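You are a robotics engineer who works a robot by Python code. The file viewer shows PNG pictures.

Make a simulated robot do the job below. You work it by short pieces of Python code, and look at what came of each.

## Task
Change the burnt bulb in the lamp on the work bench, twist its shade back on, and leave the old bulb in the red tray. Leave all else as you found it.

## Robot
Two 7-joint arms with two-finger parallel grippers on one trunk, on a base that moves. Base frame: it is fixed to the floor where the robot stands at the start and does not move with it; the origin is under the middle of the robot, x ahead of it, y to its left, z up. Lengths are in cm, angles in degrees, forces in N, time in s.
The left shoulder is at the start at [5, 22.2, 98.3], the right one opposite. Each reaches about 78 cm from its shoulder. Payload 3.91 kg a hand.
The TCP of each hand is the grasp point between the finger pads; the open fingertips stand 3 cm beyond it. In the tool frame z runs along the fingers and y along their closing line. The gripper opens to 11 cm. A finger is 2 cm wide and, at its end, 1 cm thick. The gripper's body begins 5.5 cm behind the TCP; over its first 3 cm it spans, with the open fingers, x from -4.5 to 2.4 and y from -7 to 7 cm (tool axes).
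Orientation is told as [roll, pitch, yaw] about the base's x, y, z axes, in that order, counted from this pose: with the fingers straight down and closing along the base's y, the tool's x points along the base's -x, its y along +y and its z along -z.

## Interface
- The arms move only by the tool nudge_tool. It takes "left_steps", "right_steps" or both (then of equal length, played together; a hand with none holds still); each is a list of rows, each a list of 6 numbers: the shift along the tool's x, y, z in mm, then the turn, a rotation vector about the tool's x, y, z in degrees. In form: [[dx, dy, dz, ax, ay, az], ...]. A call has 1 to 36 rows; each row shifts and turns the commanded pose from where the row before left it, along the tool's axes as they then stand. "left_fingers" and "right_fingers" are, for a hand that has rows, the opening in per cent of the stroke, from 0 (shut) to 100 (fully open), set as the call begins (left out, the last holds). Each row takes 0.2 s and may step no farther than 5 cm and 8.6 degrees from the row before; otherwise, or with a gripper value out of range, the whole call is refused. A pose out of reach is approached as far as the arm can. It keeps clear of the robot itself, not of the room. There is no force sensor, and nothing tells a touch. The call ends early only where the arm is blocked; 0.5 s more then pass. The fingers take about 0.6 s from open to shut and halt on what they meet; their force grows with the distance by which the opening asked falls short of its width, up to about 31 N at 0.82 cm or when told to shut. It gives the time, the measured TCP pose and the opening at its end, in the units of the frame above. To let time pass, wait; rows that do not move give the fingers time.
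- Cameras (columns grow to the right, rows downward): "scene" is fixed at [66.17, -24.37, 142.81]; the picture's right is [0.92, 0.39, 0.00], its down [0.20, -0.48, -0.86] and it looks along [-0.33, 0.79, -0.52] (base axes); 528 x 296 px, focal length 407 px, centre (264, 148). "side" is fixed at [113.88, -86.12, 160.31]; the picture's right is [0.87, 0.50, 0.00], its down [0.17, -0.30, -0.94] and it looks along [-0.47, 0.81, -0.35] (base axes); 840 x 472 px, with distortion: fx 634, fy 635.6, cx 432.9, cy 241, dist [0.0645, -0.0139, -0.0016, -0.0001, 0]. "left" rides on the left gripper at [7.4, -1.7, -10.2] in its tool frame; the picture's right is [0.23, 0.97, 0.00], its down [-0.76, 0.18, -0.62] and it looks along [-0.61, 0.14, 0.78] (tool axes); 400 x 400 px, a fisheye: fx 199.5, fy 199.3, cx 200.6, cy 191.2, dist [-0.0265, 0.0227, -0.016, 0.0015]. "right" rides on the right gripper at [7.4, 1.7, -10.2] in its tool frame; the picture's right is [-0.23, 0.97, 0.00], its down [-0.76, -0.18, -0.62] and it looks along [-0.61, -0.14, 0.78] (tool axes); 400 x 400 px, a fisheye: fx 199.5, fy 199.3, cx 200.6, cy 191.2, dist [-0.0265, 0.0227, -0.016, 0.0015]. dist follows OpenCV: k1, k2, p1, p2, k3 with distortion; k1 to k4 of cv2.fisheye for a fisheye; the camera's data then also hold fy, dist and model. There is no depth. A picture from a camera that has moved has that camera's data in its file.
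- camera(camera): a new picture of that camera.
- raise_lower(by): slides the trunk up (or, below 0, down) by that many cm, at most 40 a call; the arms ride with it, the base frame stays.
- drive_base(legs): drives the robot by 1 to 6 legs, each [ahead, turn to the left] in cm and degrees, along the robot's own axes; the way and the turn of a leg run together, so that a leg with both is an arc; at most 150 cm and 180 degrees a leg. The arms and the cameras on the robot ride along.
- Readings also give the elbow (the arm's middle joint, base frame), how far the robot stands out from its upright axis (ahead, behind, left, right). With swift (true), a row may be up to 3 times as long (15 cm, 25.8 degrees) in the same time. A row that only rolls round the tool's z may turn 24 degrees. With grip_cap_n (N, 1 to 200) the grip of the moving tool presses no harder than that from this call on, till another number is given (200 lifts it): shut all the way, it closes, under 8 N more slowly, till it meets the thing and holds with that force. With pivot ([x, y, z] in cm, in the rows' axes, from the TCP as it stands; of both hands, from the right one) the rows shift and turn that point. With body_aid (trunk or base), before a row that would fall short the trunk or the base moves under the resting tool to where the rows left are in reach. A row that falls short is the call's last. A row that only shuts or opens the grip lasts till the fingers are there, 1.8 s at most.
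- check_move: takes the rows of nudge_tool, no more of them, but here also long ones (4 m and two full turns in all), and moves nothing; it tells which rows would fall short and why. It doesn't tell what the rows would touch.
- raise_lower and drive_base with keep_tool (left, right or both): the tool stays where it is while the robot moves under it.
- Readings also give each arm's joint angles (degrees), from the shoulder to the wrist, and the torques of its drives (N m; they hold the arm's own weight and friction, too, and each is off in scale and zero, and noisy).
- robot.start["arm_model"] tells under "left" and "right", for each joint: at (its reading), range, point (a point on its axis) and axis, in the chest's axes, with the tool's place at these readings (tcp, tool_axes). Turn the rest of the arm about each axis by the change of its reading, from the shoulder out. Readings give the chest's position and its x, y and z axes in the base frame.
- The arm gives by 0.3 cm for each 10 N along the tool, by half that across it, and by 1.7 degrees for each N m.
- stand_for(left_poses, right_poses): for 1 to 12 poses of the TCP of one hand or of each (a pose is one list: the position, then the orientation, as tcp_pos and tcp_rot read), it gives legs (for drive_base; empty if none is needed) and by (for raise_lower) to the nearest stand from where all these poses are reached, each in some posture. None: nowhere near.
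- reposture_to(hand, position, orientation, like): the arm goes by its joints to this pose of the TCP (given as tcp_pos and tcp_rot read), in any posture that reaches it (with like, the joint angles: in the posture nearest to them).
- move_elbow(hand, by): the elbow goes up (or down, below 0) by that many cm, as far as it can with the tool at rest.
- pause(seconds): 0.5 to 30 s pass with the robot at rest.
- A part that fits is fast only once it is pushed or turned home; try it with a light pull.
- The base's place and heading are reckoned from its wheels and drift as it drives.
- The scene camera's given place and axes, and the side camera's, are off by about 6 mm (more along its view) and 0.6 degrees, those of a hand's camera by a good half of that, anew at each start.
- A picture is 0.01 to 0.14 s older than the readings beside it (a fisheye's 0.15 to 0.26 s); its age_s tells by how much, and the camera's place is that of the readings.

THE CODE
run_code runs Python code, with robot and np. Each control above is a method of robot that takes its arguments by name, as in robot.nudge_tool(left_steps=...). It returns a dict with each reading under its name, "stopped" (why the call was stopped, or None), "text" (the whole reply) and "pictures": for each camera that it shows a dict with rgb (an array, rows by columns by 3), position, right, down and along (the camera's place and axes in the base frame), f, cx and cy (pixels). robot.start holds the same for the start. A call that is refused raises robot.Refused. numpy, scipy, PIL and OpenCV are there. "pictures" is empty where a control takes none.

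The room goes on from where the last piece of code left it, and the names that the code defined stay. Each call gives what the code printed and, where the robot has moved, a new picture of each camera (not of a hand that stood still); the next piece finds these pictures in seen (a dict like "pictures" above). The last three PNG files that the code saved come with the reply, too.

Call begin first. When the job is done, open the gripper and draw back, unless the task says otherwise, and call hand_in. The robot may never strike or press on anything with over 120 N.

Request:
begin()

```text
The code runs in /workdir/runs/start0.
time_s: 0.0
left_tcp_pos: [39.52, 42.14, 108.25]
left_tcp_rot: [0.0, 0.0, 0.0]
left_gripper_width: 11.01
left_joint angles: [-16.8, 131.1, 31.7, 73.6, 126.5, -107.8, 7.2]
left_joint torques: [8.62, 6.43, 3.22, -3.68, -0.03, 0.13, -0.02]
left_elbow: [12.36, 44.04, 117.29]
right_tcp_pos: [39.96, 5.42, 108.12]
right_tcp_rot: [0.0, 0.0, -0.1]
right_gripper_width: 10.96
right_joint angles: [121.4, -3.6, -75.6, 58.6, 112.7, -115.2, 71.3]
right_joint torques: [13.18, 2.84, 4.39, -0.4, 0.0, -0.08, -0.23]
right_elbow: [29.92, -18.4, 113.95]
trunk travel left (down, up): [-22.5, 25.7]
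robot x, y, heading: [-0.05, 0.06, -0.2]
stands out: [44.5, 29.3, 51.0, 29.3]
chest position: [-0.06, 0.11, 98.22]
chest axes: [[1.0, 0.0, 0.0], [0.0, 1.0, 0.0], [0.0, 0.0, 1.0]]
at 0 s; pictures: scene, right, left, side
```

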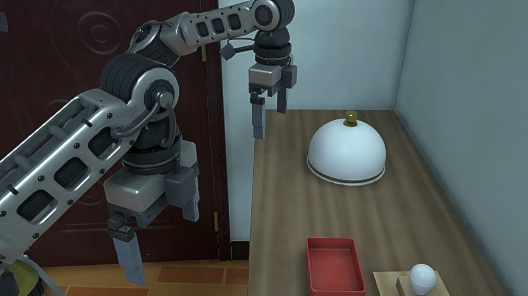

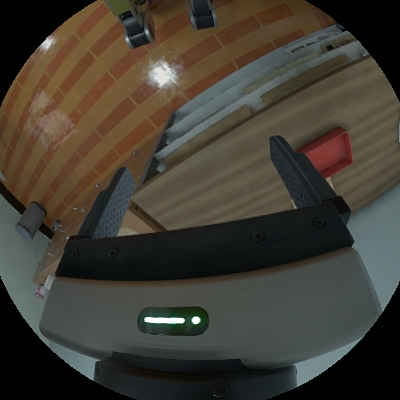

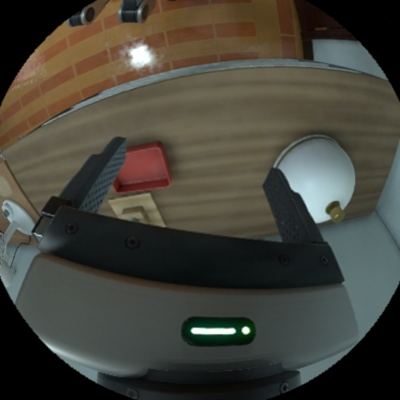

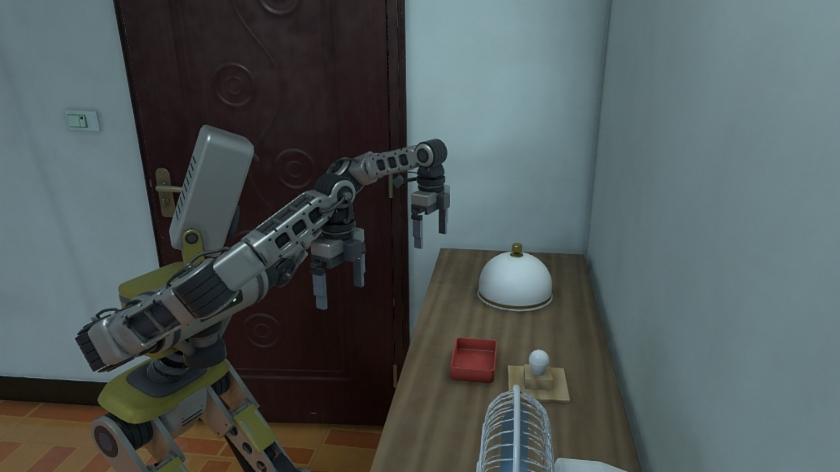

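```python
import cv2, json
from PIL import Image
print(robot.start.keys())
for k,v in robot.start['pictures'].items():
    print(k, {a:(b if a!='rgb' else b.shape) for a,b in v.items()})
print(robot.start['arm_model'])
print(robot.start['text'])
def up(img, name, box=None, s=3):
    if box: img=img[box[1]:box[3], box[0]:box[2]]
    im=cv2.resize(img,None,fx=s,fy=s,interpolation=cv2.INTER_CUBIC)
    Image.fromarray(im).save(name)
P=robot.start['pictures']
up(P['scene']['rgb'],'a.png',(240,80,528,296),4)
up(P['side']['rgb'],'b.png',(380,220,680,472),4)
up(P['left']['rgb'],'c.png',None,3)
```

```text
dict_keys(['stopped', 'text', 'time_s', 'left_tcp_pos', 'left_tcp_rot', 'left_gripper_width', 'left_joint angles', 'left_joint torques', 'left_elbow', 'right_tcp_pos', 'right_tcp_rot', 'right_gripper_width', 'right_joint angles', 'right_joint torques', 'right_elbow', 'trunk travel left (down, up)', 'robot x, y, heading', 'stands out', 'chest position', 'chest axes', 'pictures', 'arm_model'])
scene {'position': array([ 66.17, -24.37, 142.81]), 'right': array([0.921 , 0.3896, 0.    ]), 'down': array([ 0.2011, -0.4755, -0.8564]), 'along': array([-0.3336,  0.7888, -0.5163]), 'f': 406.6, 'cx': 264.0, 'cy': 148.0, 'age_s': 0.03, 'rgb': (296, 528, 3)}
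right {'position': array([ 32.83,   7.28, 118.26]), 'right': array([ 0.227 ,  0.9739, -0.0012]), 'down': array([ 0.7628, -0.1771,  0.622 ]), 'along': array([ 0.6055, -0.1421, -0.7831]), 'f': 199.5, 'cx': 200.6, 'cy': 191.2, 'fy': 199.3, 'dist': array([-0.0265,  0.0227, -0.016 ,  0.0015]), 'model': 'fisheye', 'age_s': 0.202, 'rgb': (400, 400, 3)}
left {'position': array([ 32.21,  40.58, 118.34]), 'right': array([-2.287e-01,  9.736e-01, -2.000e-04]), 'down': array([0.7611, 0.1789, 0.6234]), 'along': array([ 0.607 ,  0.1424, -0.7819]), 'f': 199.5, 'cx': 200.6, 'cy': 191.2, 'fy': 199.3, 'dist': array([-0.0265,  0.0227, -0.016 ,  0.0015]), 'model': 'fisheye', 'age_s': 0.189, 'rgb': (400, 400, 3)}
side {'position': array([113.88, -86.12, 160.31]), 'right': array([0.8675, 0.4974, 0.    ]), 'down': array([ 0.1743, -0.3039, -0.9366]), 'along': array([-0.4659,  0.8125, -0.3503]), 'f': 634.0, 'cx': 432.9, 'cy': 241.0, 'fy': 635.6, 'dist': array([ 0.0645, -0.0139, -0.0016, -0.0001,  0.    ]), 'model': 'radial', 'age_s': 0.037, 'rgb': (472, 840, 3)}
{'left': {'at': [-16.83, 131.08, 31.71, 73.63, 126.47, -107.75, 7.18], 'range': [[-66.0, 170.0], [-23.0, 147.0], [-147.0, 147.0], [2.0, 144.0], [-164.0, 164.0], [-115.0, 115.0], [-172.0, 172.0]], 'point': [[5.0, 15.78, 0.0], [5.0, 22.22, 0.0], [6.7, 28.95, 5.62], [12.52, 43.96, 18.99], [21.07, 44.51, 22.93], [39.58, 42.18, 28.9], [39.58, 42.18, 23.4]], 'axis': [[0.0, -1.0, 0.0], [0.9572, 0.0, -0.2895], [-0.1903, -0.7537, -0.629], [0.3175, 0.5591, -0.7659], [-0.9449, 0.119, -0.3048], [-0.1249, -0.9922, 0.0], [0.0, 0.0, 1.0]], 'slides': [False, False, False, False, False, False, False], 'tcp': [39.58, 42.18, 9.9], 'tool_axes': [[-1.0, 0.0, 0.0], [0.0, 1.0, 0.0], [0.0, 0.0, -1.0]]}, 'right': {'at': [121.36, -3.58, -75.59, 58.56, 112.67, -115.16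, 71.32], 'range': [[-66.0, 170.0], [-23.0, 147.0], [-147.0, 147.0], [2.0, 144.0], [-164.0, 164.0], [-115.0, 115.0], [-172.0, 172.0]], 'point': [[5.0, -15.78, 0.0], [5.0, -22.22, 0.0], [12.61, -21.67, 4.64], [30.0, -18.43, 15.82], [34.32, -11.43, 20.44], [40.0, 5.36, 28.76], [40.0, 5.36, 23.26]], 'axis': [[0.0, -1.0, 0.0], [0.5204, 0.0, -0.8539], [0.8523, 0.0625, 0.5194], [-0.4907, -0.2483, 0.8352], [0.29, 0.8573, 0.4253], [0.9473, -0.3204, -0.0001], [0.0, 0.0001, -1.0]], 'slides': [False, False, False, False, False, False, False], 'tcp': [40.0, 5.36, 9.76], 'tool_axes': [[-1.0, 0.0001, 0.0], [0.0001, 1.0, 0.0001], [0.0, 0.0001, -1.0]]}}
time_s: 0.0
left_tcp_pos: [39.52, 42.14, 108.25]
left_tcp_rot: [0.0, 0.0, 0.0]
left_gripper_width: 11.01
left_joint angles: [-16.8, 131.1, 31.7, 73.6, 126.5, -107.8, 7.2]
left_joint torques: [8.62, 6.43, 3.22, -3.68, -0.03, 0.13, -0.02]
left_elbow: [12.36, 44.04, 117.29]
right_tcp_pos: [39.96, 5.42, 108.12]
right_tcp_rot: [0.0, 0.0, -0.1]
right_gripper_width: 10.96
right_joint angles: [121.4, -3.6, -75.6, 58.6, 112.7, -115.2, 71.3]
right_joint torques: [13.18, 2.84, 4.39, -0.4, 0.0, -0.08, -0.23]
right_elbow: [29.92, -18.4, 113.95]
trunk travel left (down, up): [-22.5, 25.7]
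robot x, y, heading: [-0.05, 0.06, -0.2]
stands out: [44.5, 29.3, 51.0, 29.3]
chest position: [-0.06, 0.11, 98.22]
chest axes: [[1.0, 0.0, 0.0], [0.0, 1.0, 0.0], [0.0, 0.0, 1.0]]
at 0 s; pictures: a.png, b.png, c.png
```

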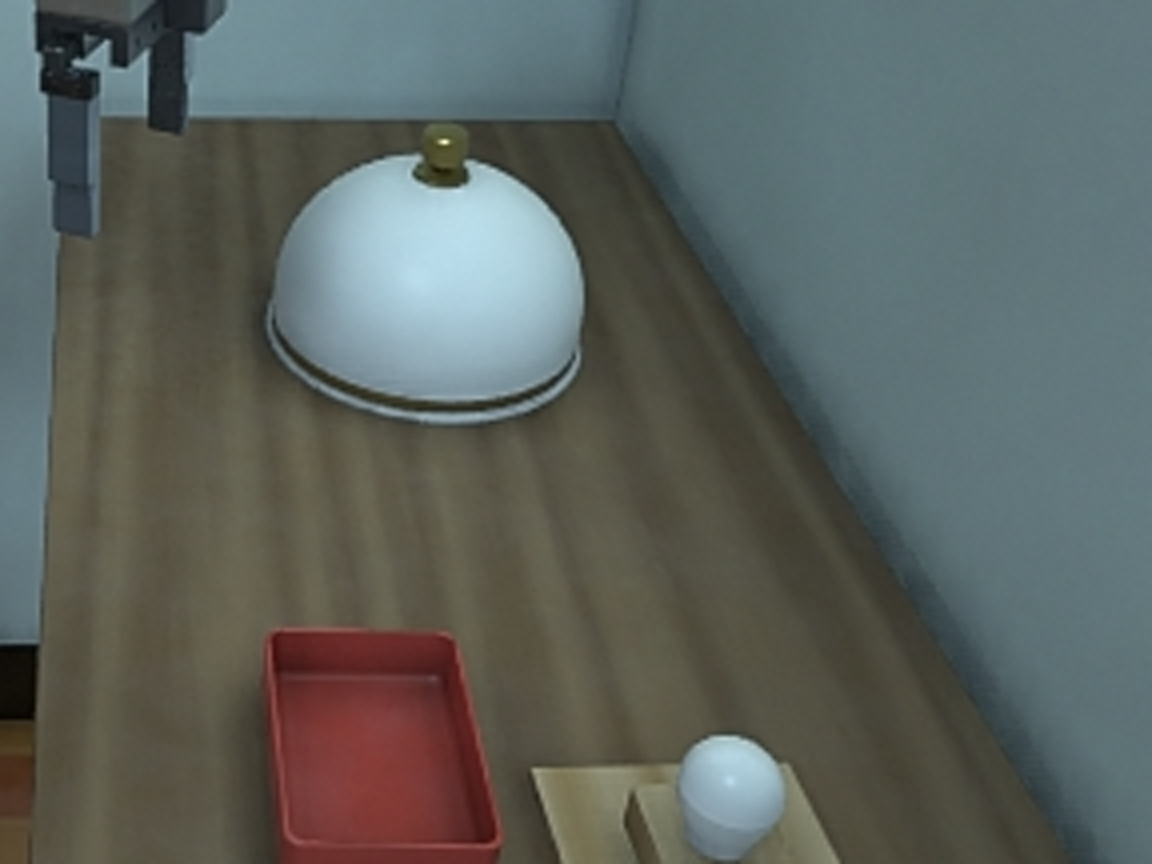

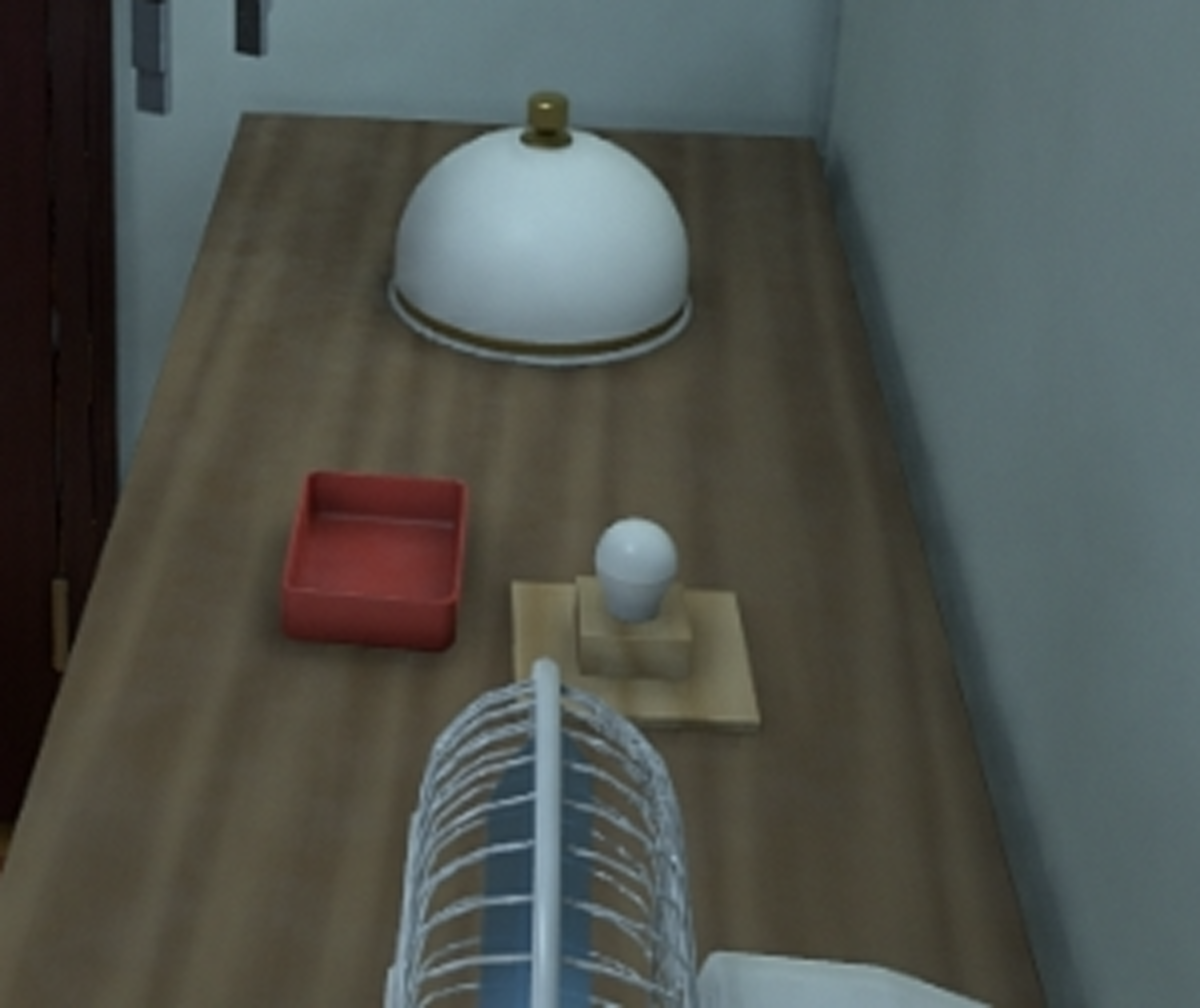

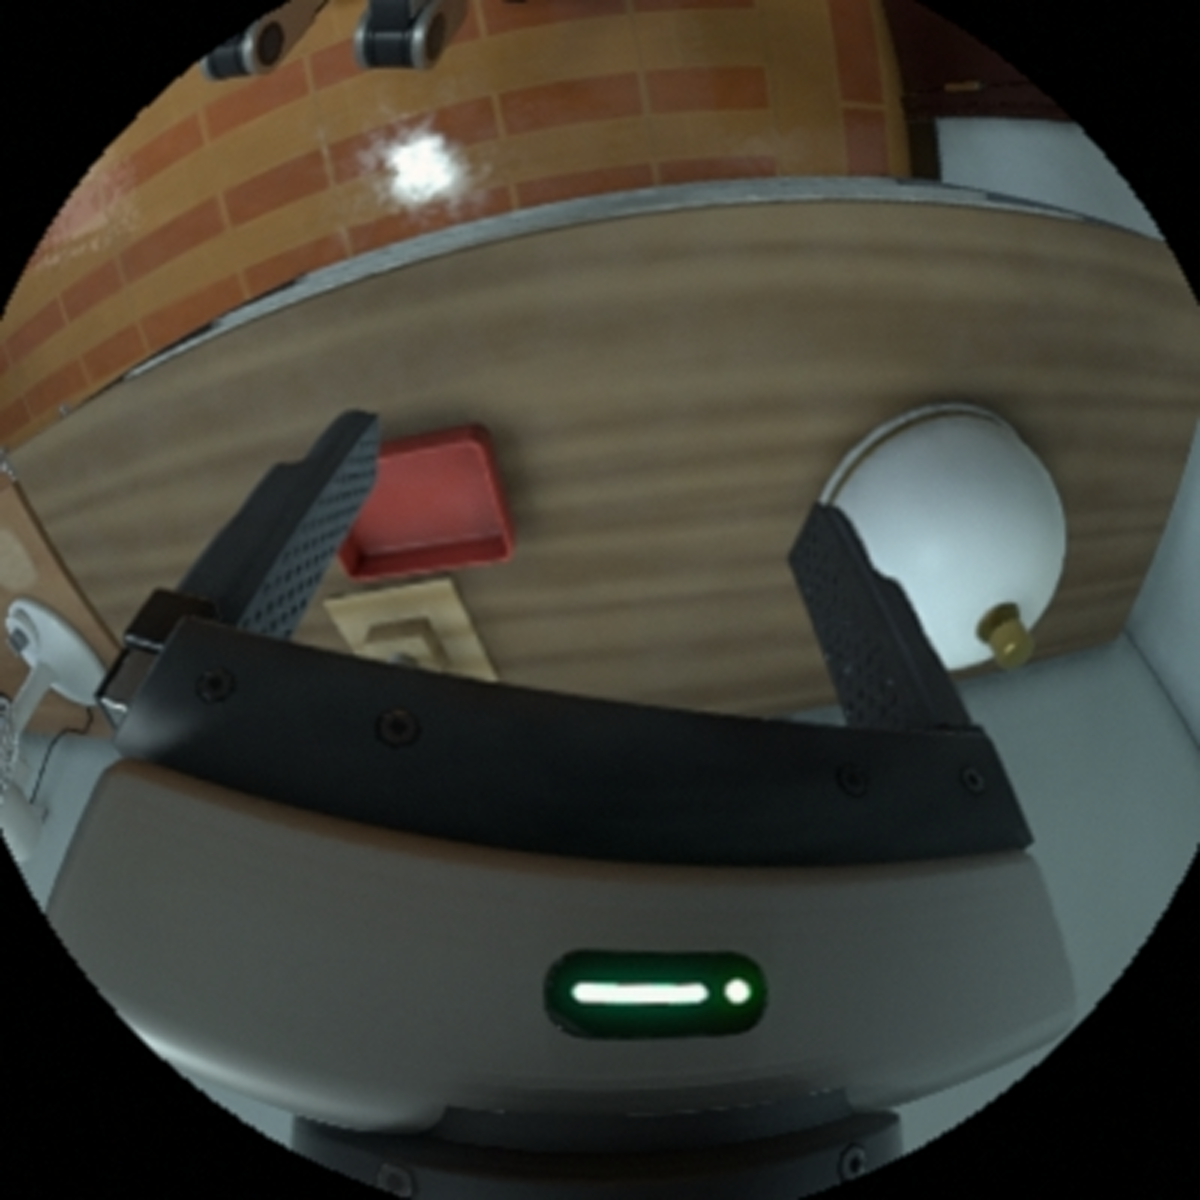

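```python
from scipy.spatial.transform import Rotation as Rot
from scipy.optimize import least_squares
def ray(cam,u,v):
    fx=cam['f']; fy=cam.get('fy',fx); m=cam.get('model')
    K=np.array([[fx,0,cam['cx']],[0,fy,cam['cy']],[0,0,1.]])
    if m=='fisheye':
        xd=(u-cam['cx'])/fx; yd=(v-cam['cy'])/fy; td=np.hypot(xd,yd); k=cam['dist']; t=td
        for i in range(30):
            t2=t*t; f=t*(1+k[0]*t2+k[1]*t2**2+k[2]*t2**3+k[3]*t2**4)-td
            df=1+3*k[0]*t2+5*k[1]*t2**2+7*k[2]*t2**3+9*k[3]*t2**4
            t-=f/df
        s=np.sin(t)/max(td,1e-9); d=np.array([xd*s,yd*s,np.cos(t)])
    elif m=='radial':
        p=cv2.undistortPoints(np.array([[[u,v]]],float),K,np.array(cam['dist']))[0,0]; d=np.array([p[0],p[1],1])
    else: d=np.array([(u-cam['cx'])/fx,(v-cam['cy'])/fy,1])
    w=d[0]*np.array(cam['right'])+d[1]*np.array(cam['down'])+d[2]*np.array(cam['along'])
    return np.array(cam['position'],float), w/np.linalg.norm(w)
def proj(cam,p):
    p=np.atleast_2d(np.array(p,float))-cam['position']
    x=p@cam['right']; y=p@cam['down']; z=p@cam['along']
    fx=cam['f']; fy=cam.get('fy',fx); m=cam.get('model')
    if m=='fisheye':
        r=np.hypot(x,y); t=np.arctan2(r,z); k=cam['dist']; t2=t*t
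        td=t*(1+k[0]*t2+k[1]*t2**2+k[2]*t2**3+k[3]*t2**4)
        a=td*x/np.maximum(r,1e-9); b=td*y/np.maximum(r,1e-9)
    elif m=='radial':
        a0=x/z;b0=y/z;r2=a0*a0+b0*b0;k1,k2,p1,p2,k3=cam['dist']
        s=1+k1*r2+k2*r2**2+k3*r2**3
        a=a0*s+2*p1*a0*b0+p2*(r2+2*a0*a0); b=b0*s+p1*(r2+2*b0*b0)+2*p2*a0*b0
    else: a=x/z;b=y/z
    return np.stack([cam['cx']+fx*a,cam['cy']+fy*b],1)
def tri(obs):
    A=np.zeros((3,3));b=np.zeros(3);R=[]
    for cam,u,v in obs:
        o,d=ray(cam,u,v); M=np.eye(3)-np.outer(d,d); A+=M;b+=M@o;R.append((o,M))
    p=np.linalg.solve(A,b)
    return p.round(2),[round(float(np.linalg.norm(M@(p-o))),2) for o,M in R]
def onz(cam,u,v,z):
    o,d=ray(cam,u,v); return (o+d*(z-o[2])/d[2]).round(2)
P0=P
sc,sd,lf,rt=P['scene'],P['side'],P['left'],P['right']
def S(x,y): return (sc,240+x/4-.375,80+y/4-.375)
def D(x,y): return (sd,380+x/4-.375,220+y/4-.375)
def L(x,y): return (lf,x/3-.33,y/3-.33)
print('knobtop',tri([S(446,133),D(548,99),L(1014,650)]))
print('bulb',tri([S(732,788),D(636,559)]))
print('tray far left',tri([S(268,632),D(310,473),L(485,425)]))
print('tray far right',tri([S(455,634),D(467,481),L(515,558)]))
print('tray near right',tri([S(500,846),D(460,601),L(350,580)]))
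print('tray near left',tri([S(285,843),D(283,590)]))
print('board far left',tri([S(532,768),D(512,583),L(450,579)]))
print('bench far right',tri([S(615,121),D(815,137),L(1120,636)]))
print('bench far left',tri([S(60,118),D(243,113)]))
```

```text
knobtop (array([49.9 , 73.4 , 95.53]), [0.18, 0.19, 0.06])
bulb (array([72.7 , 33.05, 85.73]), [0.09, 0.09])
tray far left (array([49.77, 37.  , 82.88]), [0.17, 0.36, 0.49])
tray far right (array([59.12, 40.29, 83.46]), [0.22, 0.16, 0.1])
tray near right (array([64.15, 27.52, 83.64]), [0.51, 0.47, 0.17])
tray near left (array([54.62, 25.09, 82.43]), [0.1, 0.1])
board far left (array([64.4 , 35.24, 80.82]), [0.34, 0.27, 0.21])
bench far right (array([ 57.33, 117.08,  78.8 ]), [0.38, 0.28, 0.1])
bench far left (array([10.38, 99.3 , 78.02]), [0.33, 0.33])
at 0 s; pictures: none, as the robot has not moved
```

```python
up(P['right']['rgb'],'a.png',None,3)
up(P['side']['rgb'],'b.png',(0,60,460,472),2.5)
for yaw in (0,21):
    print(robot.stand_for(left_poses=[[49.9,73.4,95,0,0,yaw],[49.9,73.4,110,0,0,yaw],[49.9,73.4,86,0,0,yaw]],right_poses=[[72.7,33,86,0,0,yaw],[72.7,33,98,0,0,yaw]])['text'])
print(robot.stand_for(left_poses=[[49.9,73.4,95,0,0,21],[49.9,73.4,110,0,0,21],[49.9,73.4,86,0,0,21],[72.7,33,86,0,0,yaw]])['text'])
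print(robot.stand_for(right_poses=[[49.9,73.4,95,0,0,21],[49.9,73.4,100,0,0,21],[49.9,73.4,86,0,0,21],[72.7,33,86,0,0,yaw]])['text'])
```

```text
legs: None
by: None
legs: None
by: None
legs: [[0.0, 71.6], [23.72, 0.0], [0.0, -101.6]]
by: 10.0
legs: [[0.0, -90.0], [-45.0, 0.0], [0.0, 150.0]]
by: 10.0
at 0 s; pictures: scene, side, a.png, b.png
```

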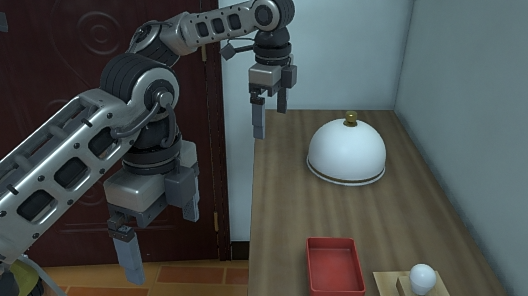

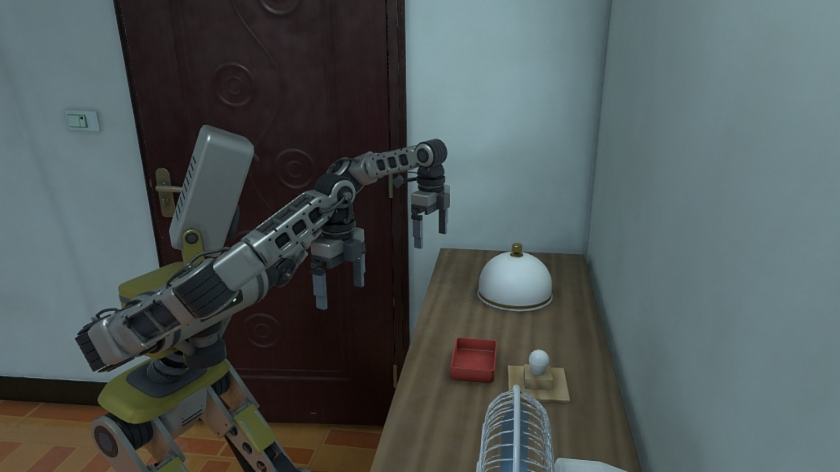

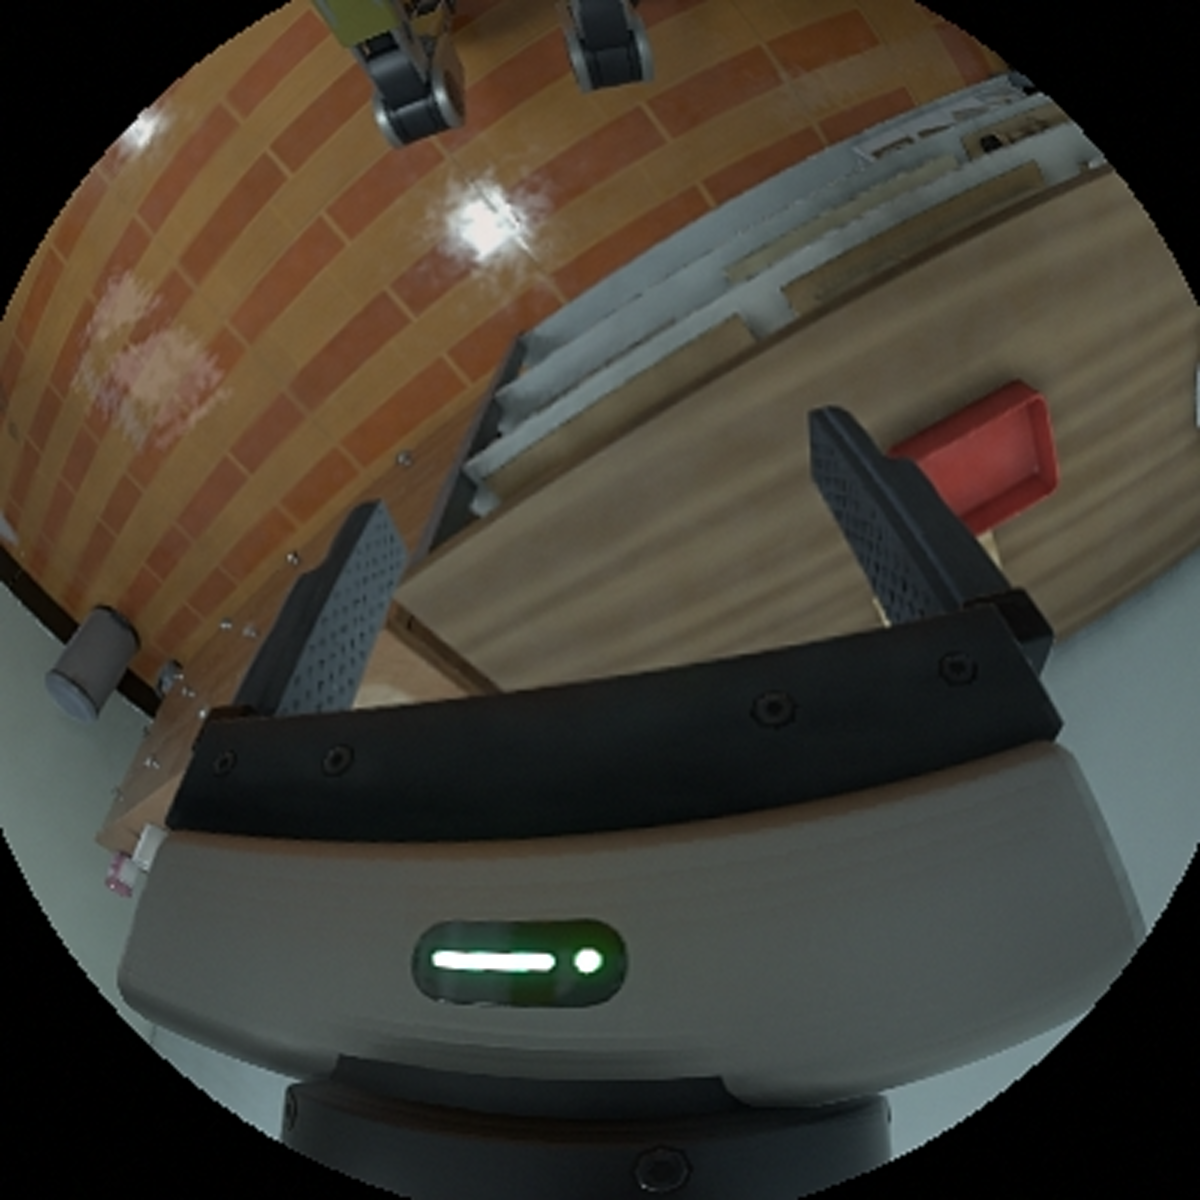

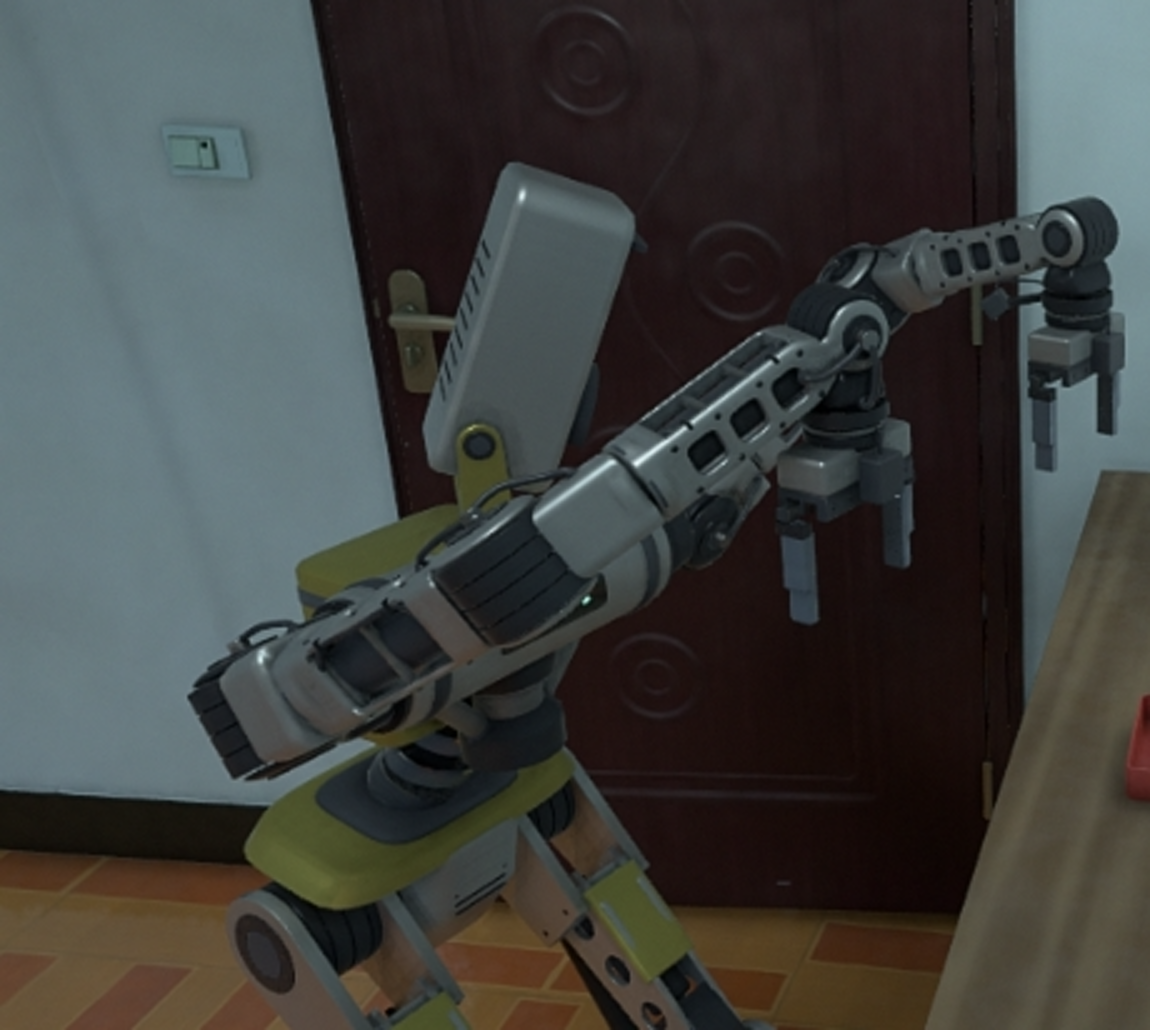

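```python
AM=robot.start['arm_model']
def fk(hand,q):
    m=AM[hand]; R=np.eye(3); t=np.zeros(3); pts=[]
    for i in range(7):
        a=np.array(m['axis'][i]); a=a/np.linalg.norm(a); p=np.array(m['point'][i])
        pts.append(R@p+t)
        Ri=Rot.from_rotvec(a*np.radians(q[i]-m['at'][i])).as_matrix()
        t=R@(p-Ri@p)+t; R=R@Ri
    return R@np.array(m['tcp'])+t, R@np.array(m['tool_axes']).T, np.array(pts)
for h in ('left','right'):
    p,R,pts=fk(h,AM[h]['at']); print(p, np.linalg.norm(pts[3]-pts[1]), np.linalg.norm(pts[5]-pts[3]))
    p,R,pts=fk(h,[0,0,0,2,0,0,0]); print(p.round(1),R.round(2),pts.round(1))
zb=79.5
for uv in [(249,295),(251,200),(255,111),(394,110),(507,295)]: print('scene',onz(sc,*uv,zb))
for uv in [(371,470),(410,345),(441,248),(584,254),(641,470)]: print('side',onz(sd,*uv,zb))
for uv in [(400/3,595/3),(800/3,332/3),(1110/3,172/3)]: print('right',onz(rt,*uv,zb))
for uv in [(70/3,412/3),(500/3,240/3),(800/3,199/3),(1160/3,238/3)]: print('left',onz(lf,*uv,zb))
for o in [S(266,325),S(582,355),S(450,422),D(388,292),D(692,305),D(545,364)]: print('rim',onz(*o,zb+.5))
```

```text
[39.58 42.18  9.9 ] 29.82948373673269 28.872479976614407
[  6.7  22.2 -77.6] [[-1.    0.    0.04]
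 [ 0.    1.    0.  ]
 [-0.04  0.   -1.  ]] [[  5.   15.8   0. ]
 [  5.   22.2   0. ]
 [  5.   22.2  -8.9]
 [  7.   22.2 -29.8]
 [  5.3  22.2 -39. ]
 [  6.   22.2 -58.6]
 [  6.2  22.2 -64.1]]
[40.    5.36  9.76] 29.826774884321637 28.868801499196326
[  6.7 -22.2 -77.6] [[-1.   -0.    0.03]
 [-0.    1.    0.  ]
 [-0.03  0.   -1.  ]] [[  5.  -15.8   0. ]
 [  5.  -22.2   0. ]
 [  5.  -22.2  -8.9]
 [  7.  -22.2 -29.8]
 [  5.3 -22.2 -39. ]
 [  6.  -22.2 -58.6]
 [  6.2 -22.2 -64.1]]
scene [43.57 21.82 79.5 ]
scene [32.05 48.01 79.5 ]
scene [12.4  94.55 79.5 ]
scene [ 57.76 114.63  79.5 ]
scene [88.36 40.77 79.5 ]
side [56.4  -8.83 79.5 ]
side [38.64 33.46 79.5 ]
side [12.39 96.63 79.5 ]
side [ 57.82 116.06  79.5 ]
side [99.37 16.17 79.5 ]
right [ 61.11 -17.8   79.5 ]
right [45.48 18.05 79.5 ]
right [33.1  47.42 79.5 ]
left [54.91 -5.15 79.5 ]
left [37.7  35.29 79.5 ]
left [30.03 52.91 79.5 ]
left [16.08 85.39 79.5 ]
rim [39.38 69.73 80.  ]
rim [60.65 74.59 80.  ]
rim [53.95 63.3  80.  ]
rim [40.05 68.74 80.  ]
rim [60.32 77.84 80.  ]
rim [54.74 63.62 80.  ]
at 0 s; pictures: none, as the robot has not moved
```

```python
R0=np.diag([-1.,1,-1])
ST=dict(robot.start)
def upd(r):
    for k,v in r.items():
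        if k not in('pictures',): ST[k]=v
    return r
def RM(rpy): return Rot.from_euler('xyz',rpy,degrees=True).as_matrix()@R0
def RPY(R): return Rot.from_matrix(R@R0.T).as_euler('xyz',degrees=True)
def pose(h): return np.array(ST[h+'_tcp_pos'],float), RM(ST[h+'_tcp_rot'])
def rows_between(p0,Ra,p1,Rb,step=2.5,astep=6.,n=None):
    rv=Rot.from_matrix(Ra.T@Rb).as_rotvec()
    if n is None: n=int(max(1,np.ceil(np.linalg.norm(p1-p0)/step),np.ceil(np.degrees(np.linalg.norm(rv))/astep)))
    rows=[];R=Ra.copy()
    for i in range(n):
        d=R.T@(p1-p0)/n*10
        rows.append([*map(float,d),*map(float,np.degrees(rv)/n)])
        R=R@Rot.from_rotvec(rv/n).as_matrix()
    return rows
def show(h):
    print(h,'t',ST['time_s'],ST[h+'_tcp_pos'],ST[h+'_tcp_rot'],'w',ST[h+'_gripper_width'],'q',ST[h+'_joint angles'],'tq',ST[h+'_joint torques'],'elb',ST[h+'_elbow'],'stop',ST['stopped'])
def nudge(h,rows,f=None,quiet=False,**kw):
    r=None
    for i in range(0,len(rows),36):
        a={h+'_steps':rows[i:i+36]}
        if f is not None: a[h+'_fingers']=f
        r=upd(robot.nudge_tool(**a,**kw))
        if r['stopped']: print('STOPPED',r['text']); break
    if not quiet: show(h)
    return r
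def goto(h,p,rpy=None,step=2.5,astep=6.,f=None,check=False,**kw):
    p0,Ra=pose(h); Rb=Ra if rpy is None else (RM(rpy) if np.ndim(rpy)==1 else rpy)
    rows=rows_between(p0,Ra,np.array(p,float),Rb,step,astep)
    if check: 
        print(robot.check_move(**{h+'_steps':rows[:36]})['text']); return
    return nudge(h,rows,f,**kw)
def cam(n):
    r=robot.camera(camera=n); return r['pictures'][n]
for uv in [(420/3,120/3),(610/3,70/3)]: print(onz(rt,*uv,5))
for uv in [(225/3,58/3),(400/3,45/3)]: print(onz(lf,*uv,5))
print(tri([(rt,420/3,120/3),(lf,225/3,58/3)]),tri([(rt,610/3,70/3),(lf,390/3,45/3)]))
goto('right',[40,-5,105],[0,35,0],check=True)
```

```text
[ 12.23 -21.38   5.  ]
[12.8  13.27  5.  ]
[ 11.5  -39.93   5.  ]
[11.42 -1.14  5.  ]
(array([ 19.24, -11.16,  45.44]), [0.34, 0.34]) (array([18.84, 11.31, 42.3 ]), [0.55, 0.55])
right hand would fall short: row 6 (row 6: joint 5, 6 at its end (1 is at the shoulder); short by 1.7 cm and 6.0 degrees; the last pose is in reach with the trunk moved by 5.0 cm; with body_aid the robot looks for a place from which the rows are in reach)
at 0 s; pictures: scene, side
```

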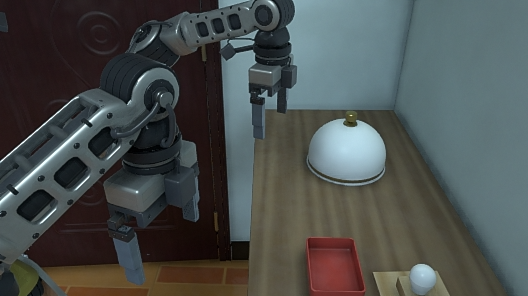

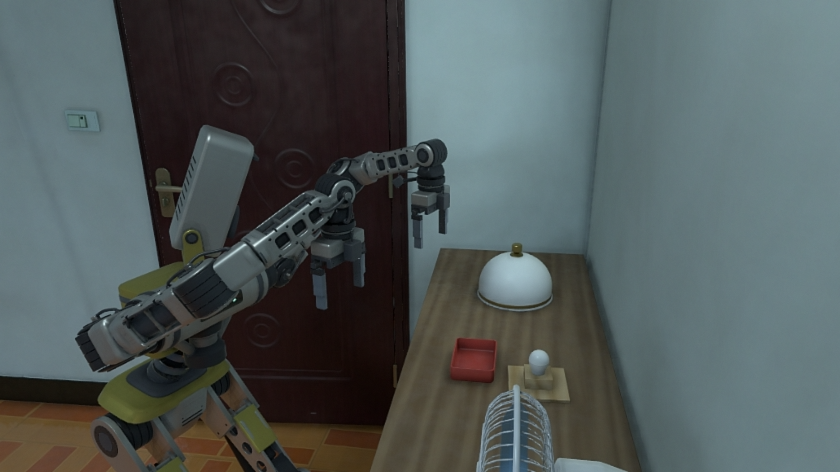

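```python
r=upd(robot.raise_lower(by=10)); print(r['text'])
goto('right',[38,-12,100],[0,30,0])
up(cam('right')['rgb'],'a.png',None,2.5)
```

```text
time_s: 1.8
left_tcp_pos: [39.57, 42.27, 118.15]
left_tcp_rot: [0.0, 0.0, 0.0]
left_gripper_width: 11.01
left_joint angles: [-16.9, 130.9, 32.0, 73.8, 126.3, -107.8, 7.4]
left_joint torques: [8.48, 6.8, 3.35, -3.98, 0.09, 0.05, -0.08]
left_elbow: [12.47, 43.99, 127.17]
right_tcp_pos: [39.95, 5.37, 118.06]
right_tcp_rot: [0.0, 0.0, -0.1]
right_gripper_width: 10.96
right_joint angles: [121.3, -3.5, -75.7, 58.7, 112.7, -115.1, 71.4]
right_joint torques: [13.85, 2.55, 4.73, -0.68, 0.1, -0.14, -0.26]
right_elbow: [29.9, -18.47, 124.38]
trunk travel left (down, up): [-32.5, 15.7]
robot x, y, heading: [-0.05, 0.06, -0.2]
stands out: [44.5, 29.3, 51.0, 29.3]
chest position: [0.01, -0.1, 108.28]
chest axes: [[1.0, 0.0, -0.0001], [0.0, 1.0, -0.0001], [0.0001, 0.0001, 1.0]]
right t 4.5 [37.92, -12.03, 99.9] [0.0, 29.7, 0.0] w 10.96 q [106.3, 30.5, -97.8, 89.6, 130.1, -105.6, 62.2] tq [13.6, -2.14, 5.91, -0.22, 0.66, -0.32, -0.28] elb [30.75, -35.46, 115.37] stop None
at 5 s; pictures: scene, right, left, side, a.png
```

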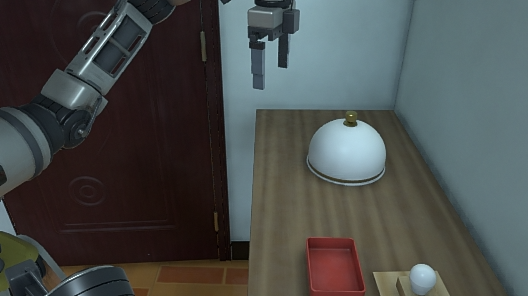

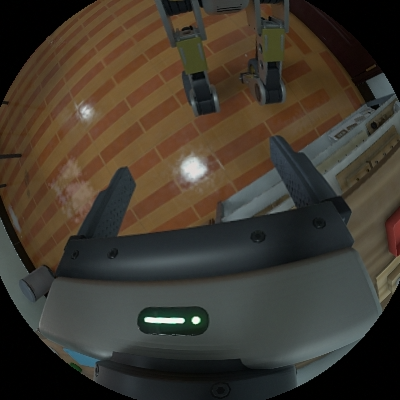

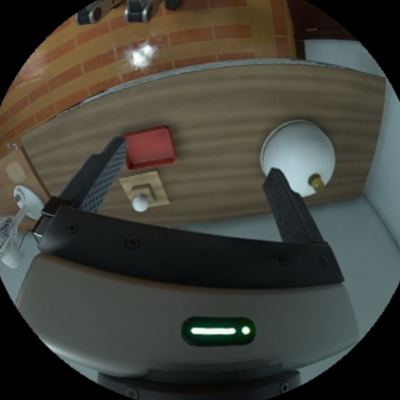

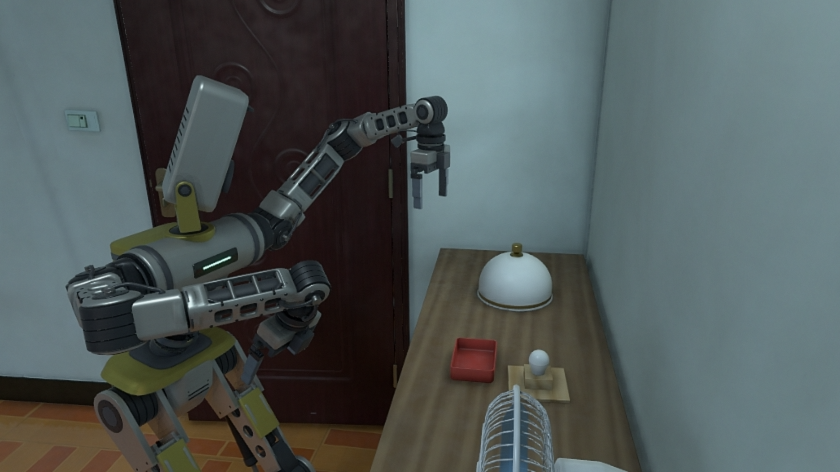

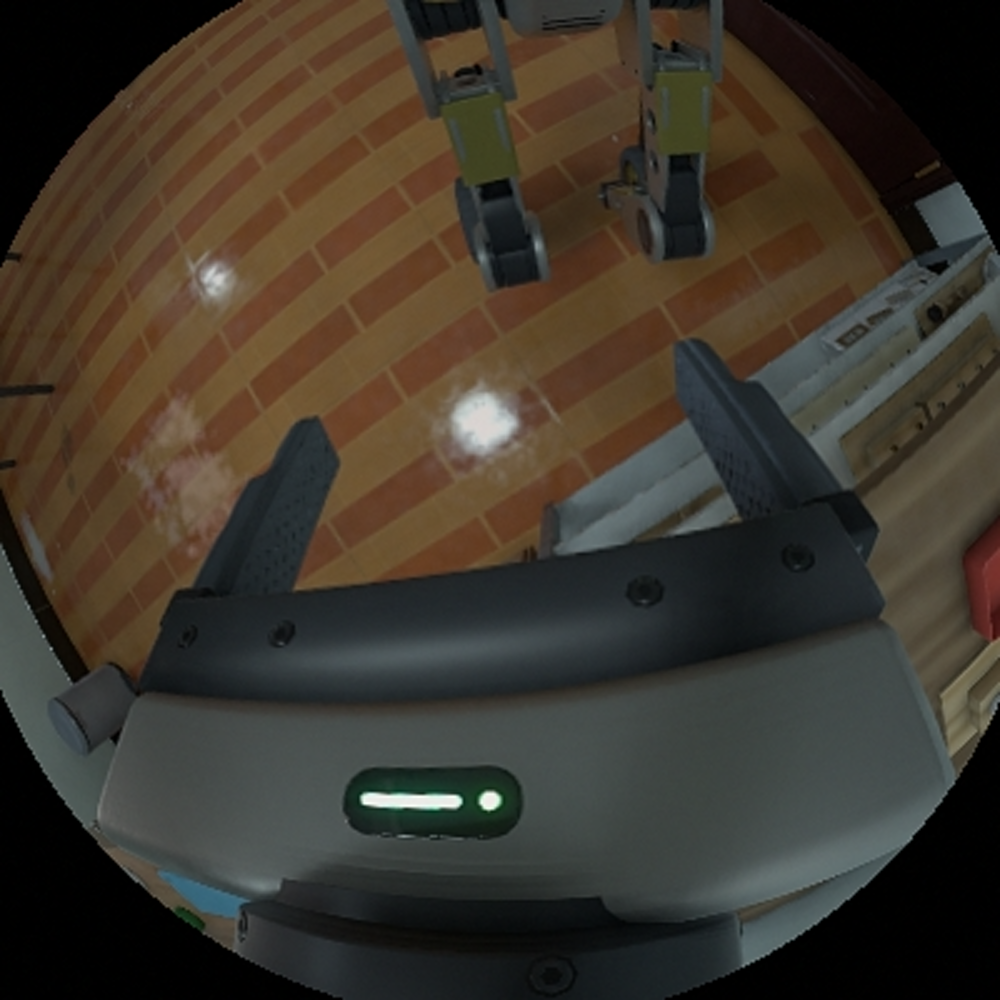

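```python
TH=np.radians(23.1)
U=np.array([np.cos(TH),np.sin(TH),0]);V=np.array([-np.sin(TH),np.cos(TH),0])
def B(u,v,z=0): return u*U+v*V+np.array([0,0,z])
def uvz(p): return np.array([p@U,p@V,p[2]]).round(2)
goto('right',[34,-18,106],[0,0,0])
goto('left',[38,32,116],[0,0,0])
t=B(15.5,13); ang=np.degrees(np.arctan2(t[1],t[0])); d=np.hypot(t[0],t[1]); print(t,ang,d)
r=upd(robot.drive_base(legs=[[0,float(ang)],[float(d),0],[0,float(-22-ang)]])); print(r['text'])
```

```text
right t 6.2 [34.08, -17.97, 106.11] [-0.1, 0.3, -0.1] w 10.96 q [120.3, 50.0, -90.5, 117.2, 118.3, -100.9, 69.9] tq [10.63, -3.21, 5.22, -1.1, -0.11, 0.02, -0.17] elb [22.56, -43.81, 118.85] stop None
left t 7.5 [38.07, 31.91, 115.94] [0.1, 0.0, 0.1] w 11.01 q [-14.7, 134.1, 35.1, 92.1, 133.5, -99.6, 25.7] tq [7.61, 4.69, 3.22, -4.8, 0.1, 0.12, -0.08] elb [12.08, 42.87, 128.78] stop None
[ 9.15685069 18.03890477  0.        ] 63.08688624496419 20.22992832414391
time_s: 15.6
left_tcp_pos: [56.96, 32.75, 115.94]
left_tcp_rot: [0.0, 0.0, -22.5]
left_gripper_width: 11.01
left_joint angles: [-14.7, 134.1, 35.1, 91.9, 133.5, -99.8, 25.4]
left_joint torques: [8.6, 4.45, 3.17, -4.18, -0.01, 0.15, -0.01]
left_elbow: [37.02, 52.86, 128.55]
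right_tcp_pos: [34.04, -12.0, 106.11]
right_tcp_rot: [0.0, 0.3, -22.5]
right_gripper_width: 10.96
right_joint angles: [121.9, 50.0, -92.2, 117.1, 118.9, -100.2, 69.3]
right_joint torques: [9.69, -3.5, 5.06, -1.32, 0.01, -0.08, -0.19]
right_elbow: [13.67, -31.37, 119.13]
trunk travel left (down, up): [-32.5, 15.7]
robot x, y, heading: [9.5, 17.91, -22.7]
stands out: [42.6, 29.3, 50.2, 49.7]
chest position: [9.42, 17.83, 108.36]
chest axes: [[0.9238, -0.3829, 0.0], [0.3829, 0.9238, -0.0001], [0.0, 0.0001, 1.0]]
at 16 s; pictures: scene, right, left, side
```

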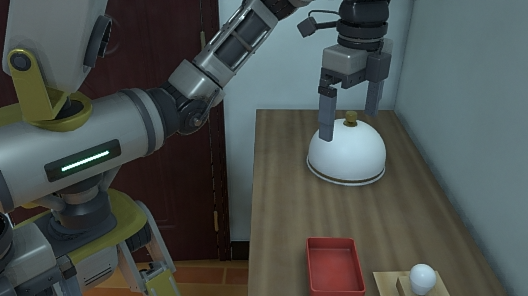

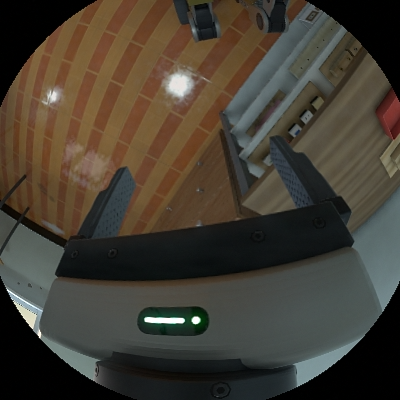

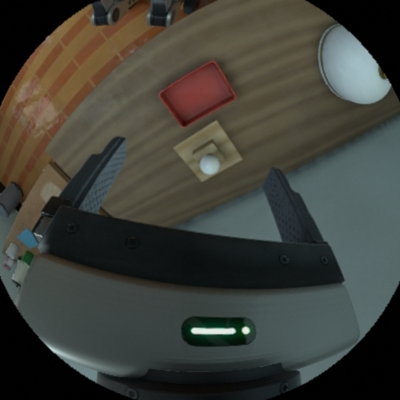

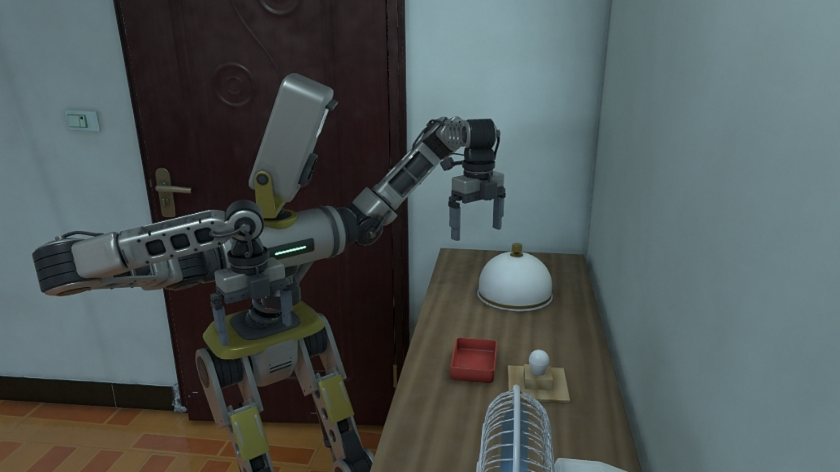

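```python
OBS=[]
def snap(n='left',tag=None,wait=0.5):
    if wait: upd(robot.pause(seconds=wait))
    r=robot.camera(camera=n); upd(r); c=dict(r['pictures'][n])
    if n in('left','right'): c['tcp'],c['R']=pose(n)
    c['tag']=tag; c['name']=n; OBS.append(c); return c
def montage(ims,name,cols=2,s=1.5,box=None):
    out=[]
    for im in ims:
        if isinstance(im,dict): im=im['rgb']
        if box: im=im[box[1]:box[3],box[0]:box[2]]
        out.append(cv2.resize(im,None,fx=s,fy=s,interpolation=cv2.INTER_CUBIC))
    while len(out)%cols: out.append(np.zeros_like(out[0]))
    Image.fromarray(np.vstack([np.hstack(out[i:i+cols]) for i in range(0,len(out),cols)])).save(name)
c0=snap(tag='over tray')
goto('left',[49.9,73.4,108],[0,0,40])
c1=snap(tag='lamp')
up(c1['rgb'],'a.png',None,2.5)
```

```text
left t 19.9 [49.84, 73.47, 108.0] [-0.4, 0.2, 39.8] w 11.01 q [41.1, 125.5, -44.9, 72.2, 114.7, -99.6, 21.9] tq [-0.97, 8.47, 3.89, -2.4, -0.13, 0.2, 0.02] elb [23.45, 63.28, 121.4] stop None
at 20 s; pictures: scene, left, side, a.png
```

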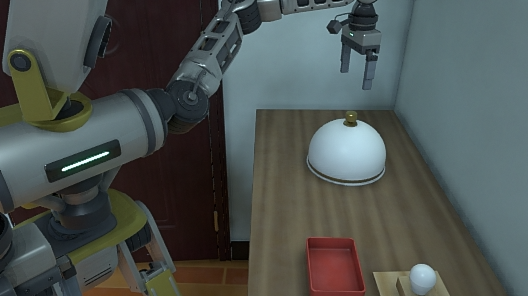

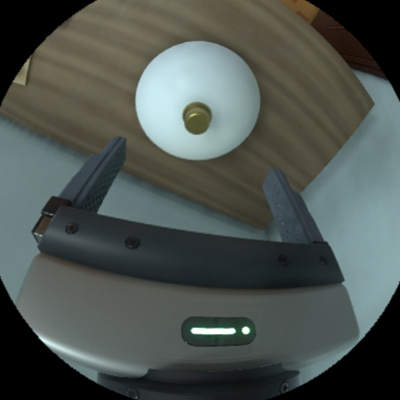

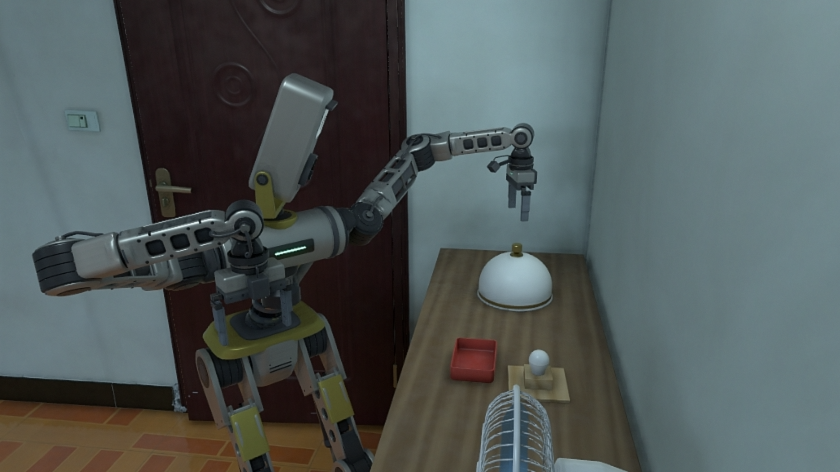

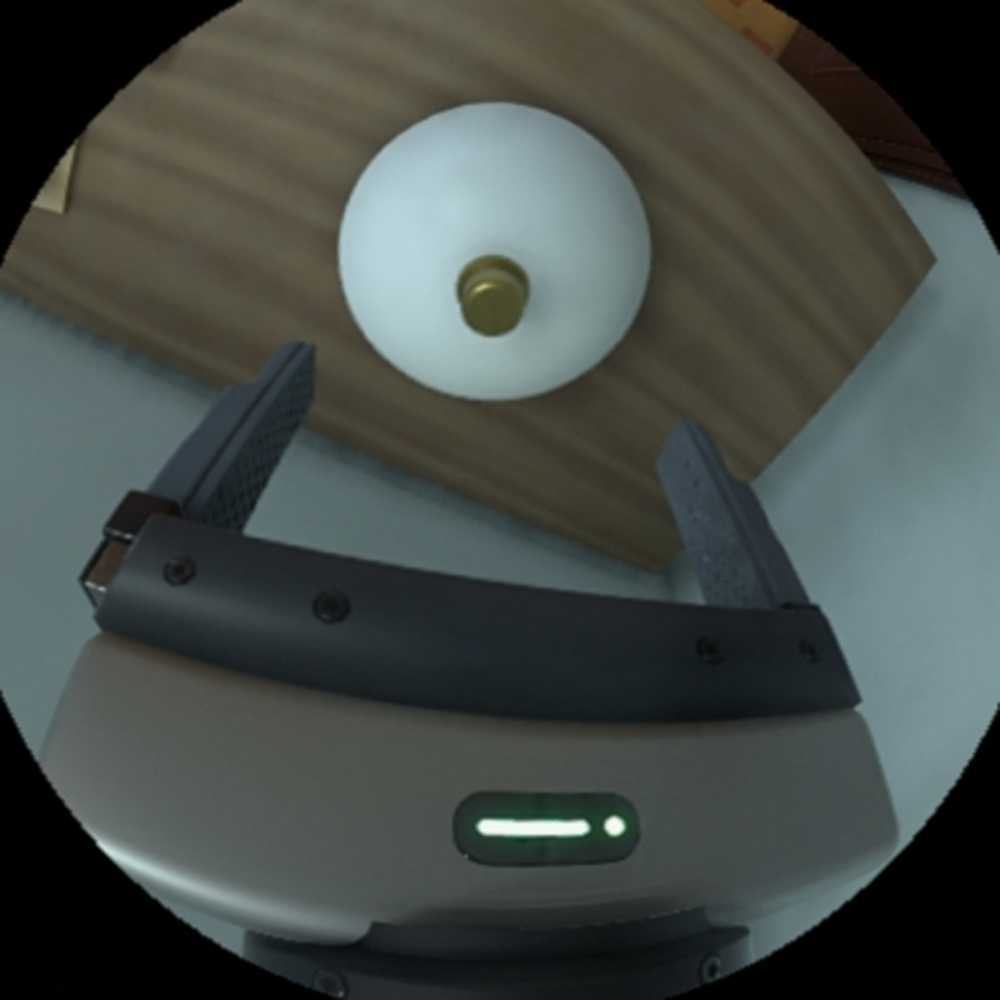

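```python
LV=[c1]
for p,y in [([49.9,73.4,103],40),([49.9,73.4,103],130),([49.9,73.4,103],-50),([49.9,73.4,103],-100),([43,66,103],40),([42,76,103],-20),([54,64,103],90)]:
    goto('left',p,[0,0,y],astep=8)
    LV.append(snap(tag='lamp'))
montage(LV,'a.png',4,1.0)
```

```text
left t 21.4 [50.19, 73.46, 102.88] [0.1, 0.0, 40.3] w 11.01 q [45.6, 124.1, -53.5, 77.6, 113.0, -92.7, 24.6] tq [-0.73, 7.48, 3.9, -2.87, -0.08, 0.13, -0.04] elb [23.27, 63.81, 119.7] stop None
left t 24.6 [49.94, 73.53, 103.09] [0.0, 0.0, 130.3] w 11.01 q [33.1, 130.2, -55.8, 78.1, 125.4, -83.8, 109.8] tq [-0.56, 9.18, 3.3, -4.14, 0.07, 0.22, 0.0] elb [23.54, 62.13, 124.1] stop None
left t 27.9 [49.78, 73.41, 103.04] [0.1, 0.1, -144.6] w 11.01 q [2.7, 142.7, -67.3, 78.4, 162.8, -68.3, 173.1] tq [2.45, 9.67, 1.31, -6.16, -0.12, 0.15, 0.03] elb [29.65, 54.55, 131.26] stop None
left t 28.7 [49.75, 73.61, 103.18] [0.1, 0.1, -144.5] w 11.01 q [2.8, 142.7, -67.5, 78.2, 162.7, -68.4, 173.1] tq [2.37, 9.49, 1.25, -6.4, -0.1, 0.11, -0.08] elb [29.63, 54.47, 130.66] stop None
left t 34.1 [42.95, 65.93, 102.89] [-0.1, 0.0, 39.8] w 11.01 q [60.0, 138.1, -59.3, 106.3, 113.8, -92.5, 37.0] tq [-3.51, 4.02, 4.03, -3.21, 0.08, 0.06, 0.02] elb [14.24, 62.9, 119.78] stop None
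left t 36.5 [42.0, 76.05, 102.89] [-0.2, -0.1, -20.1] w 11.01 q [66.9, 131.9, -63.7, 84.1, 104.7, -100.0, -40.5] tq [-3.22, 4.61, 3.87, -2.0, -0.2, 0.13, -0.08] elb [16.28, 64.21, 116.49] stop None
left t 40.3 [54.06, 63.99, 102.99] [0.0, 0.1, 90.0] w 11.01 q [41.3, 120.2, -42.0, 90.8, 112.4, -92.9, 93.6] tq [1.76, 7.8, 4.02, -2.06, -0.14, 0.16, 0.03] elb [25.34, 63.59, 119.61] stop None
at 41 s; pictures: scene, left, side, a.png
```

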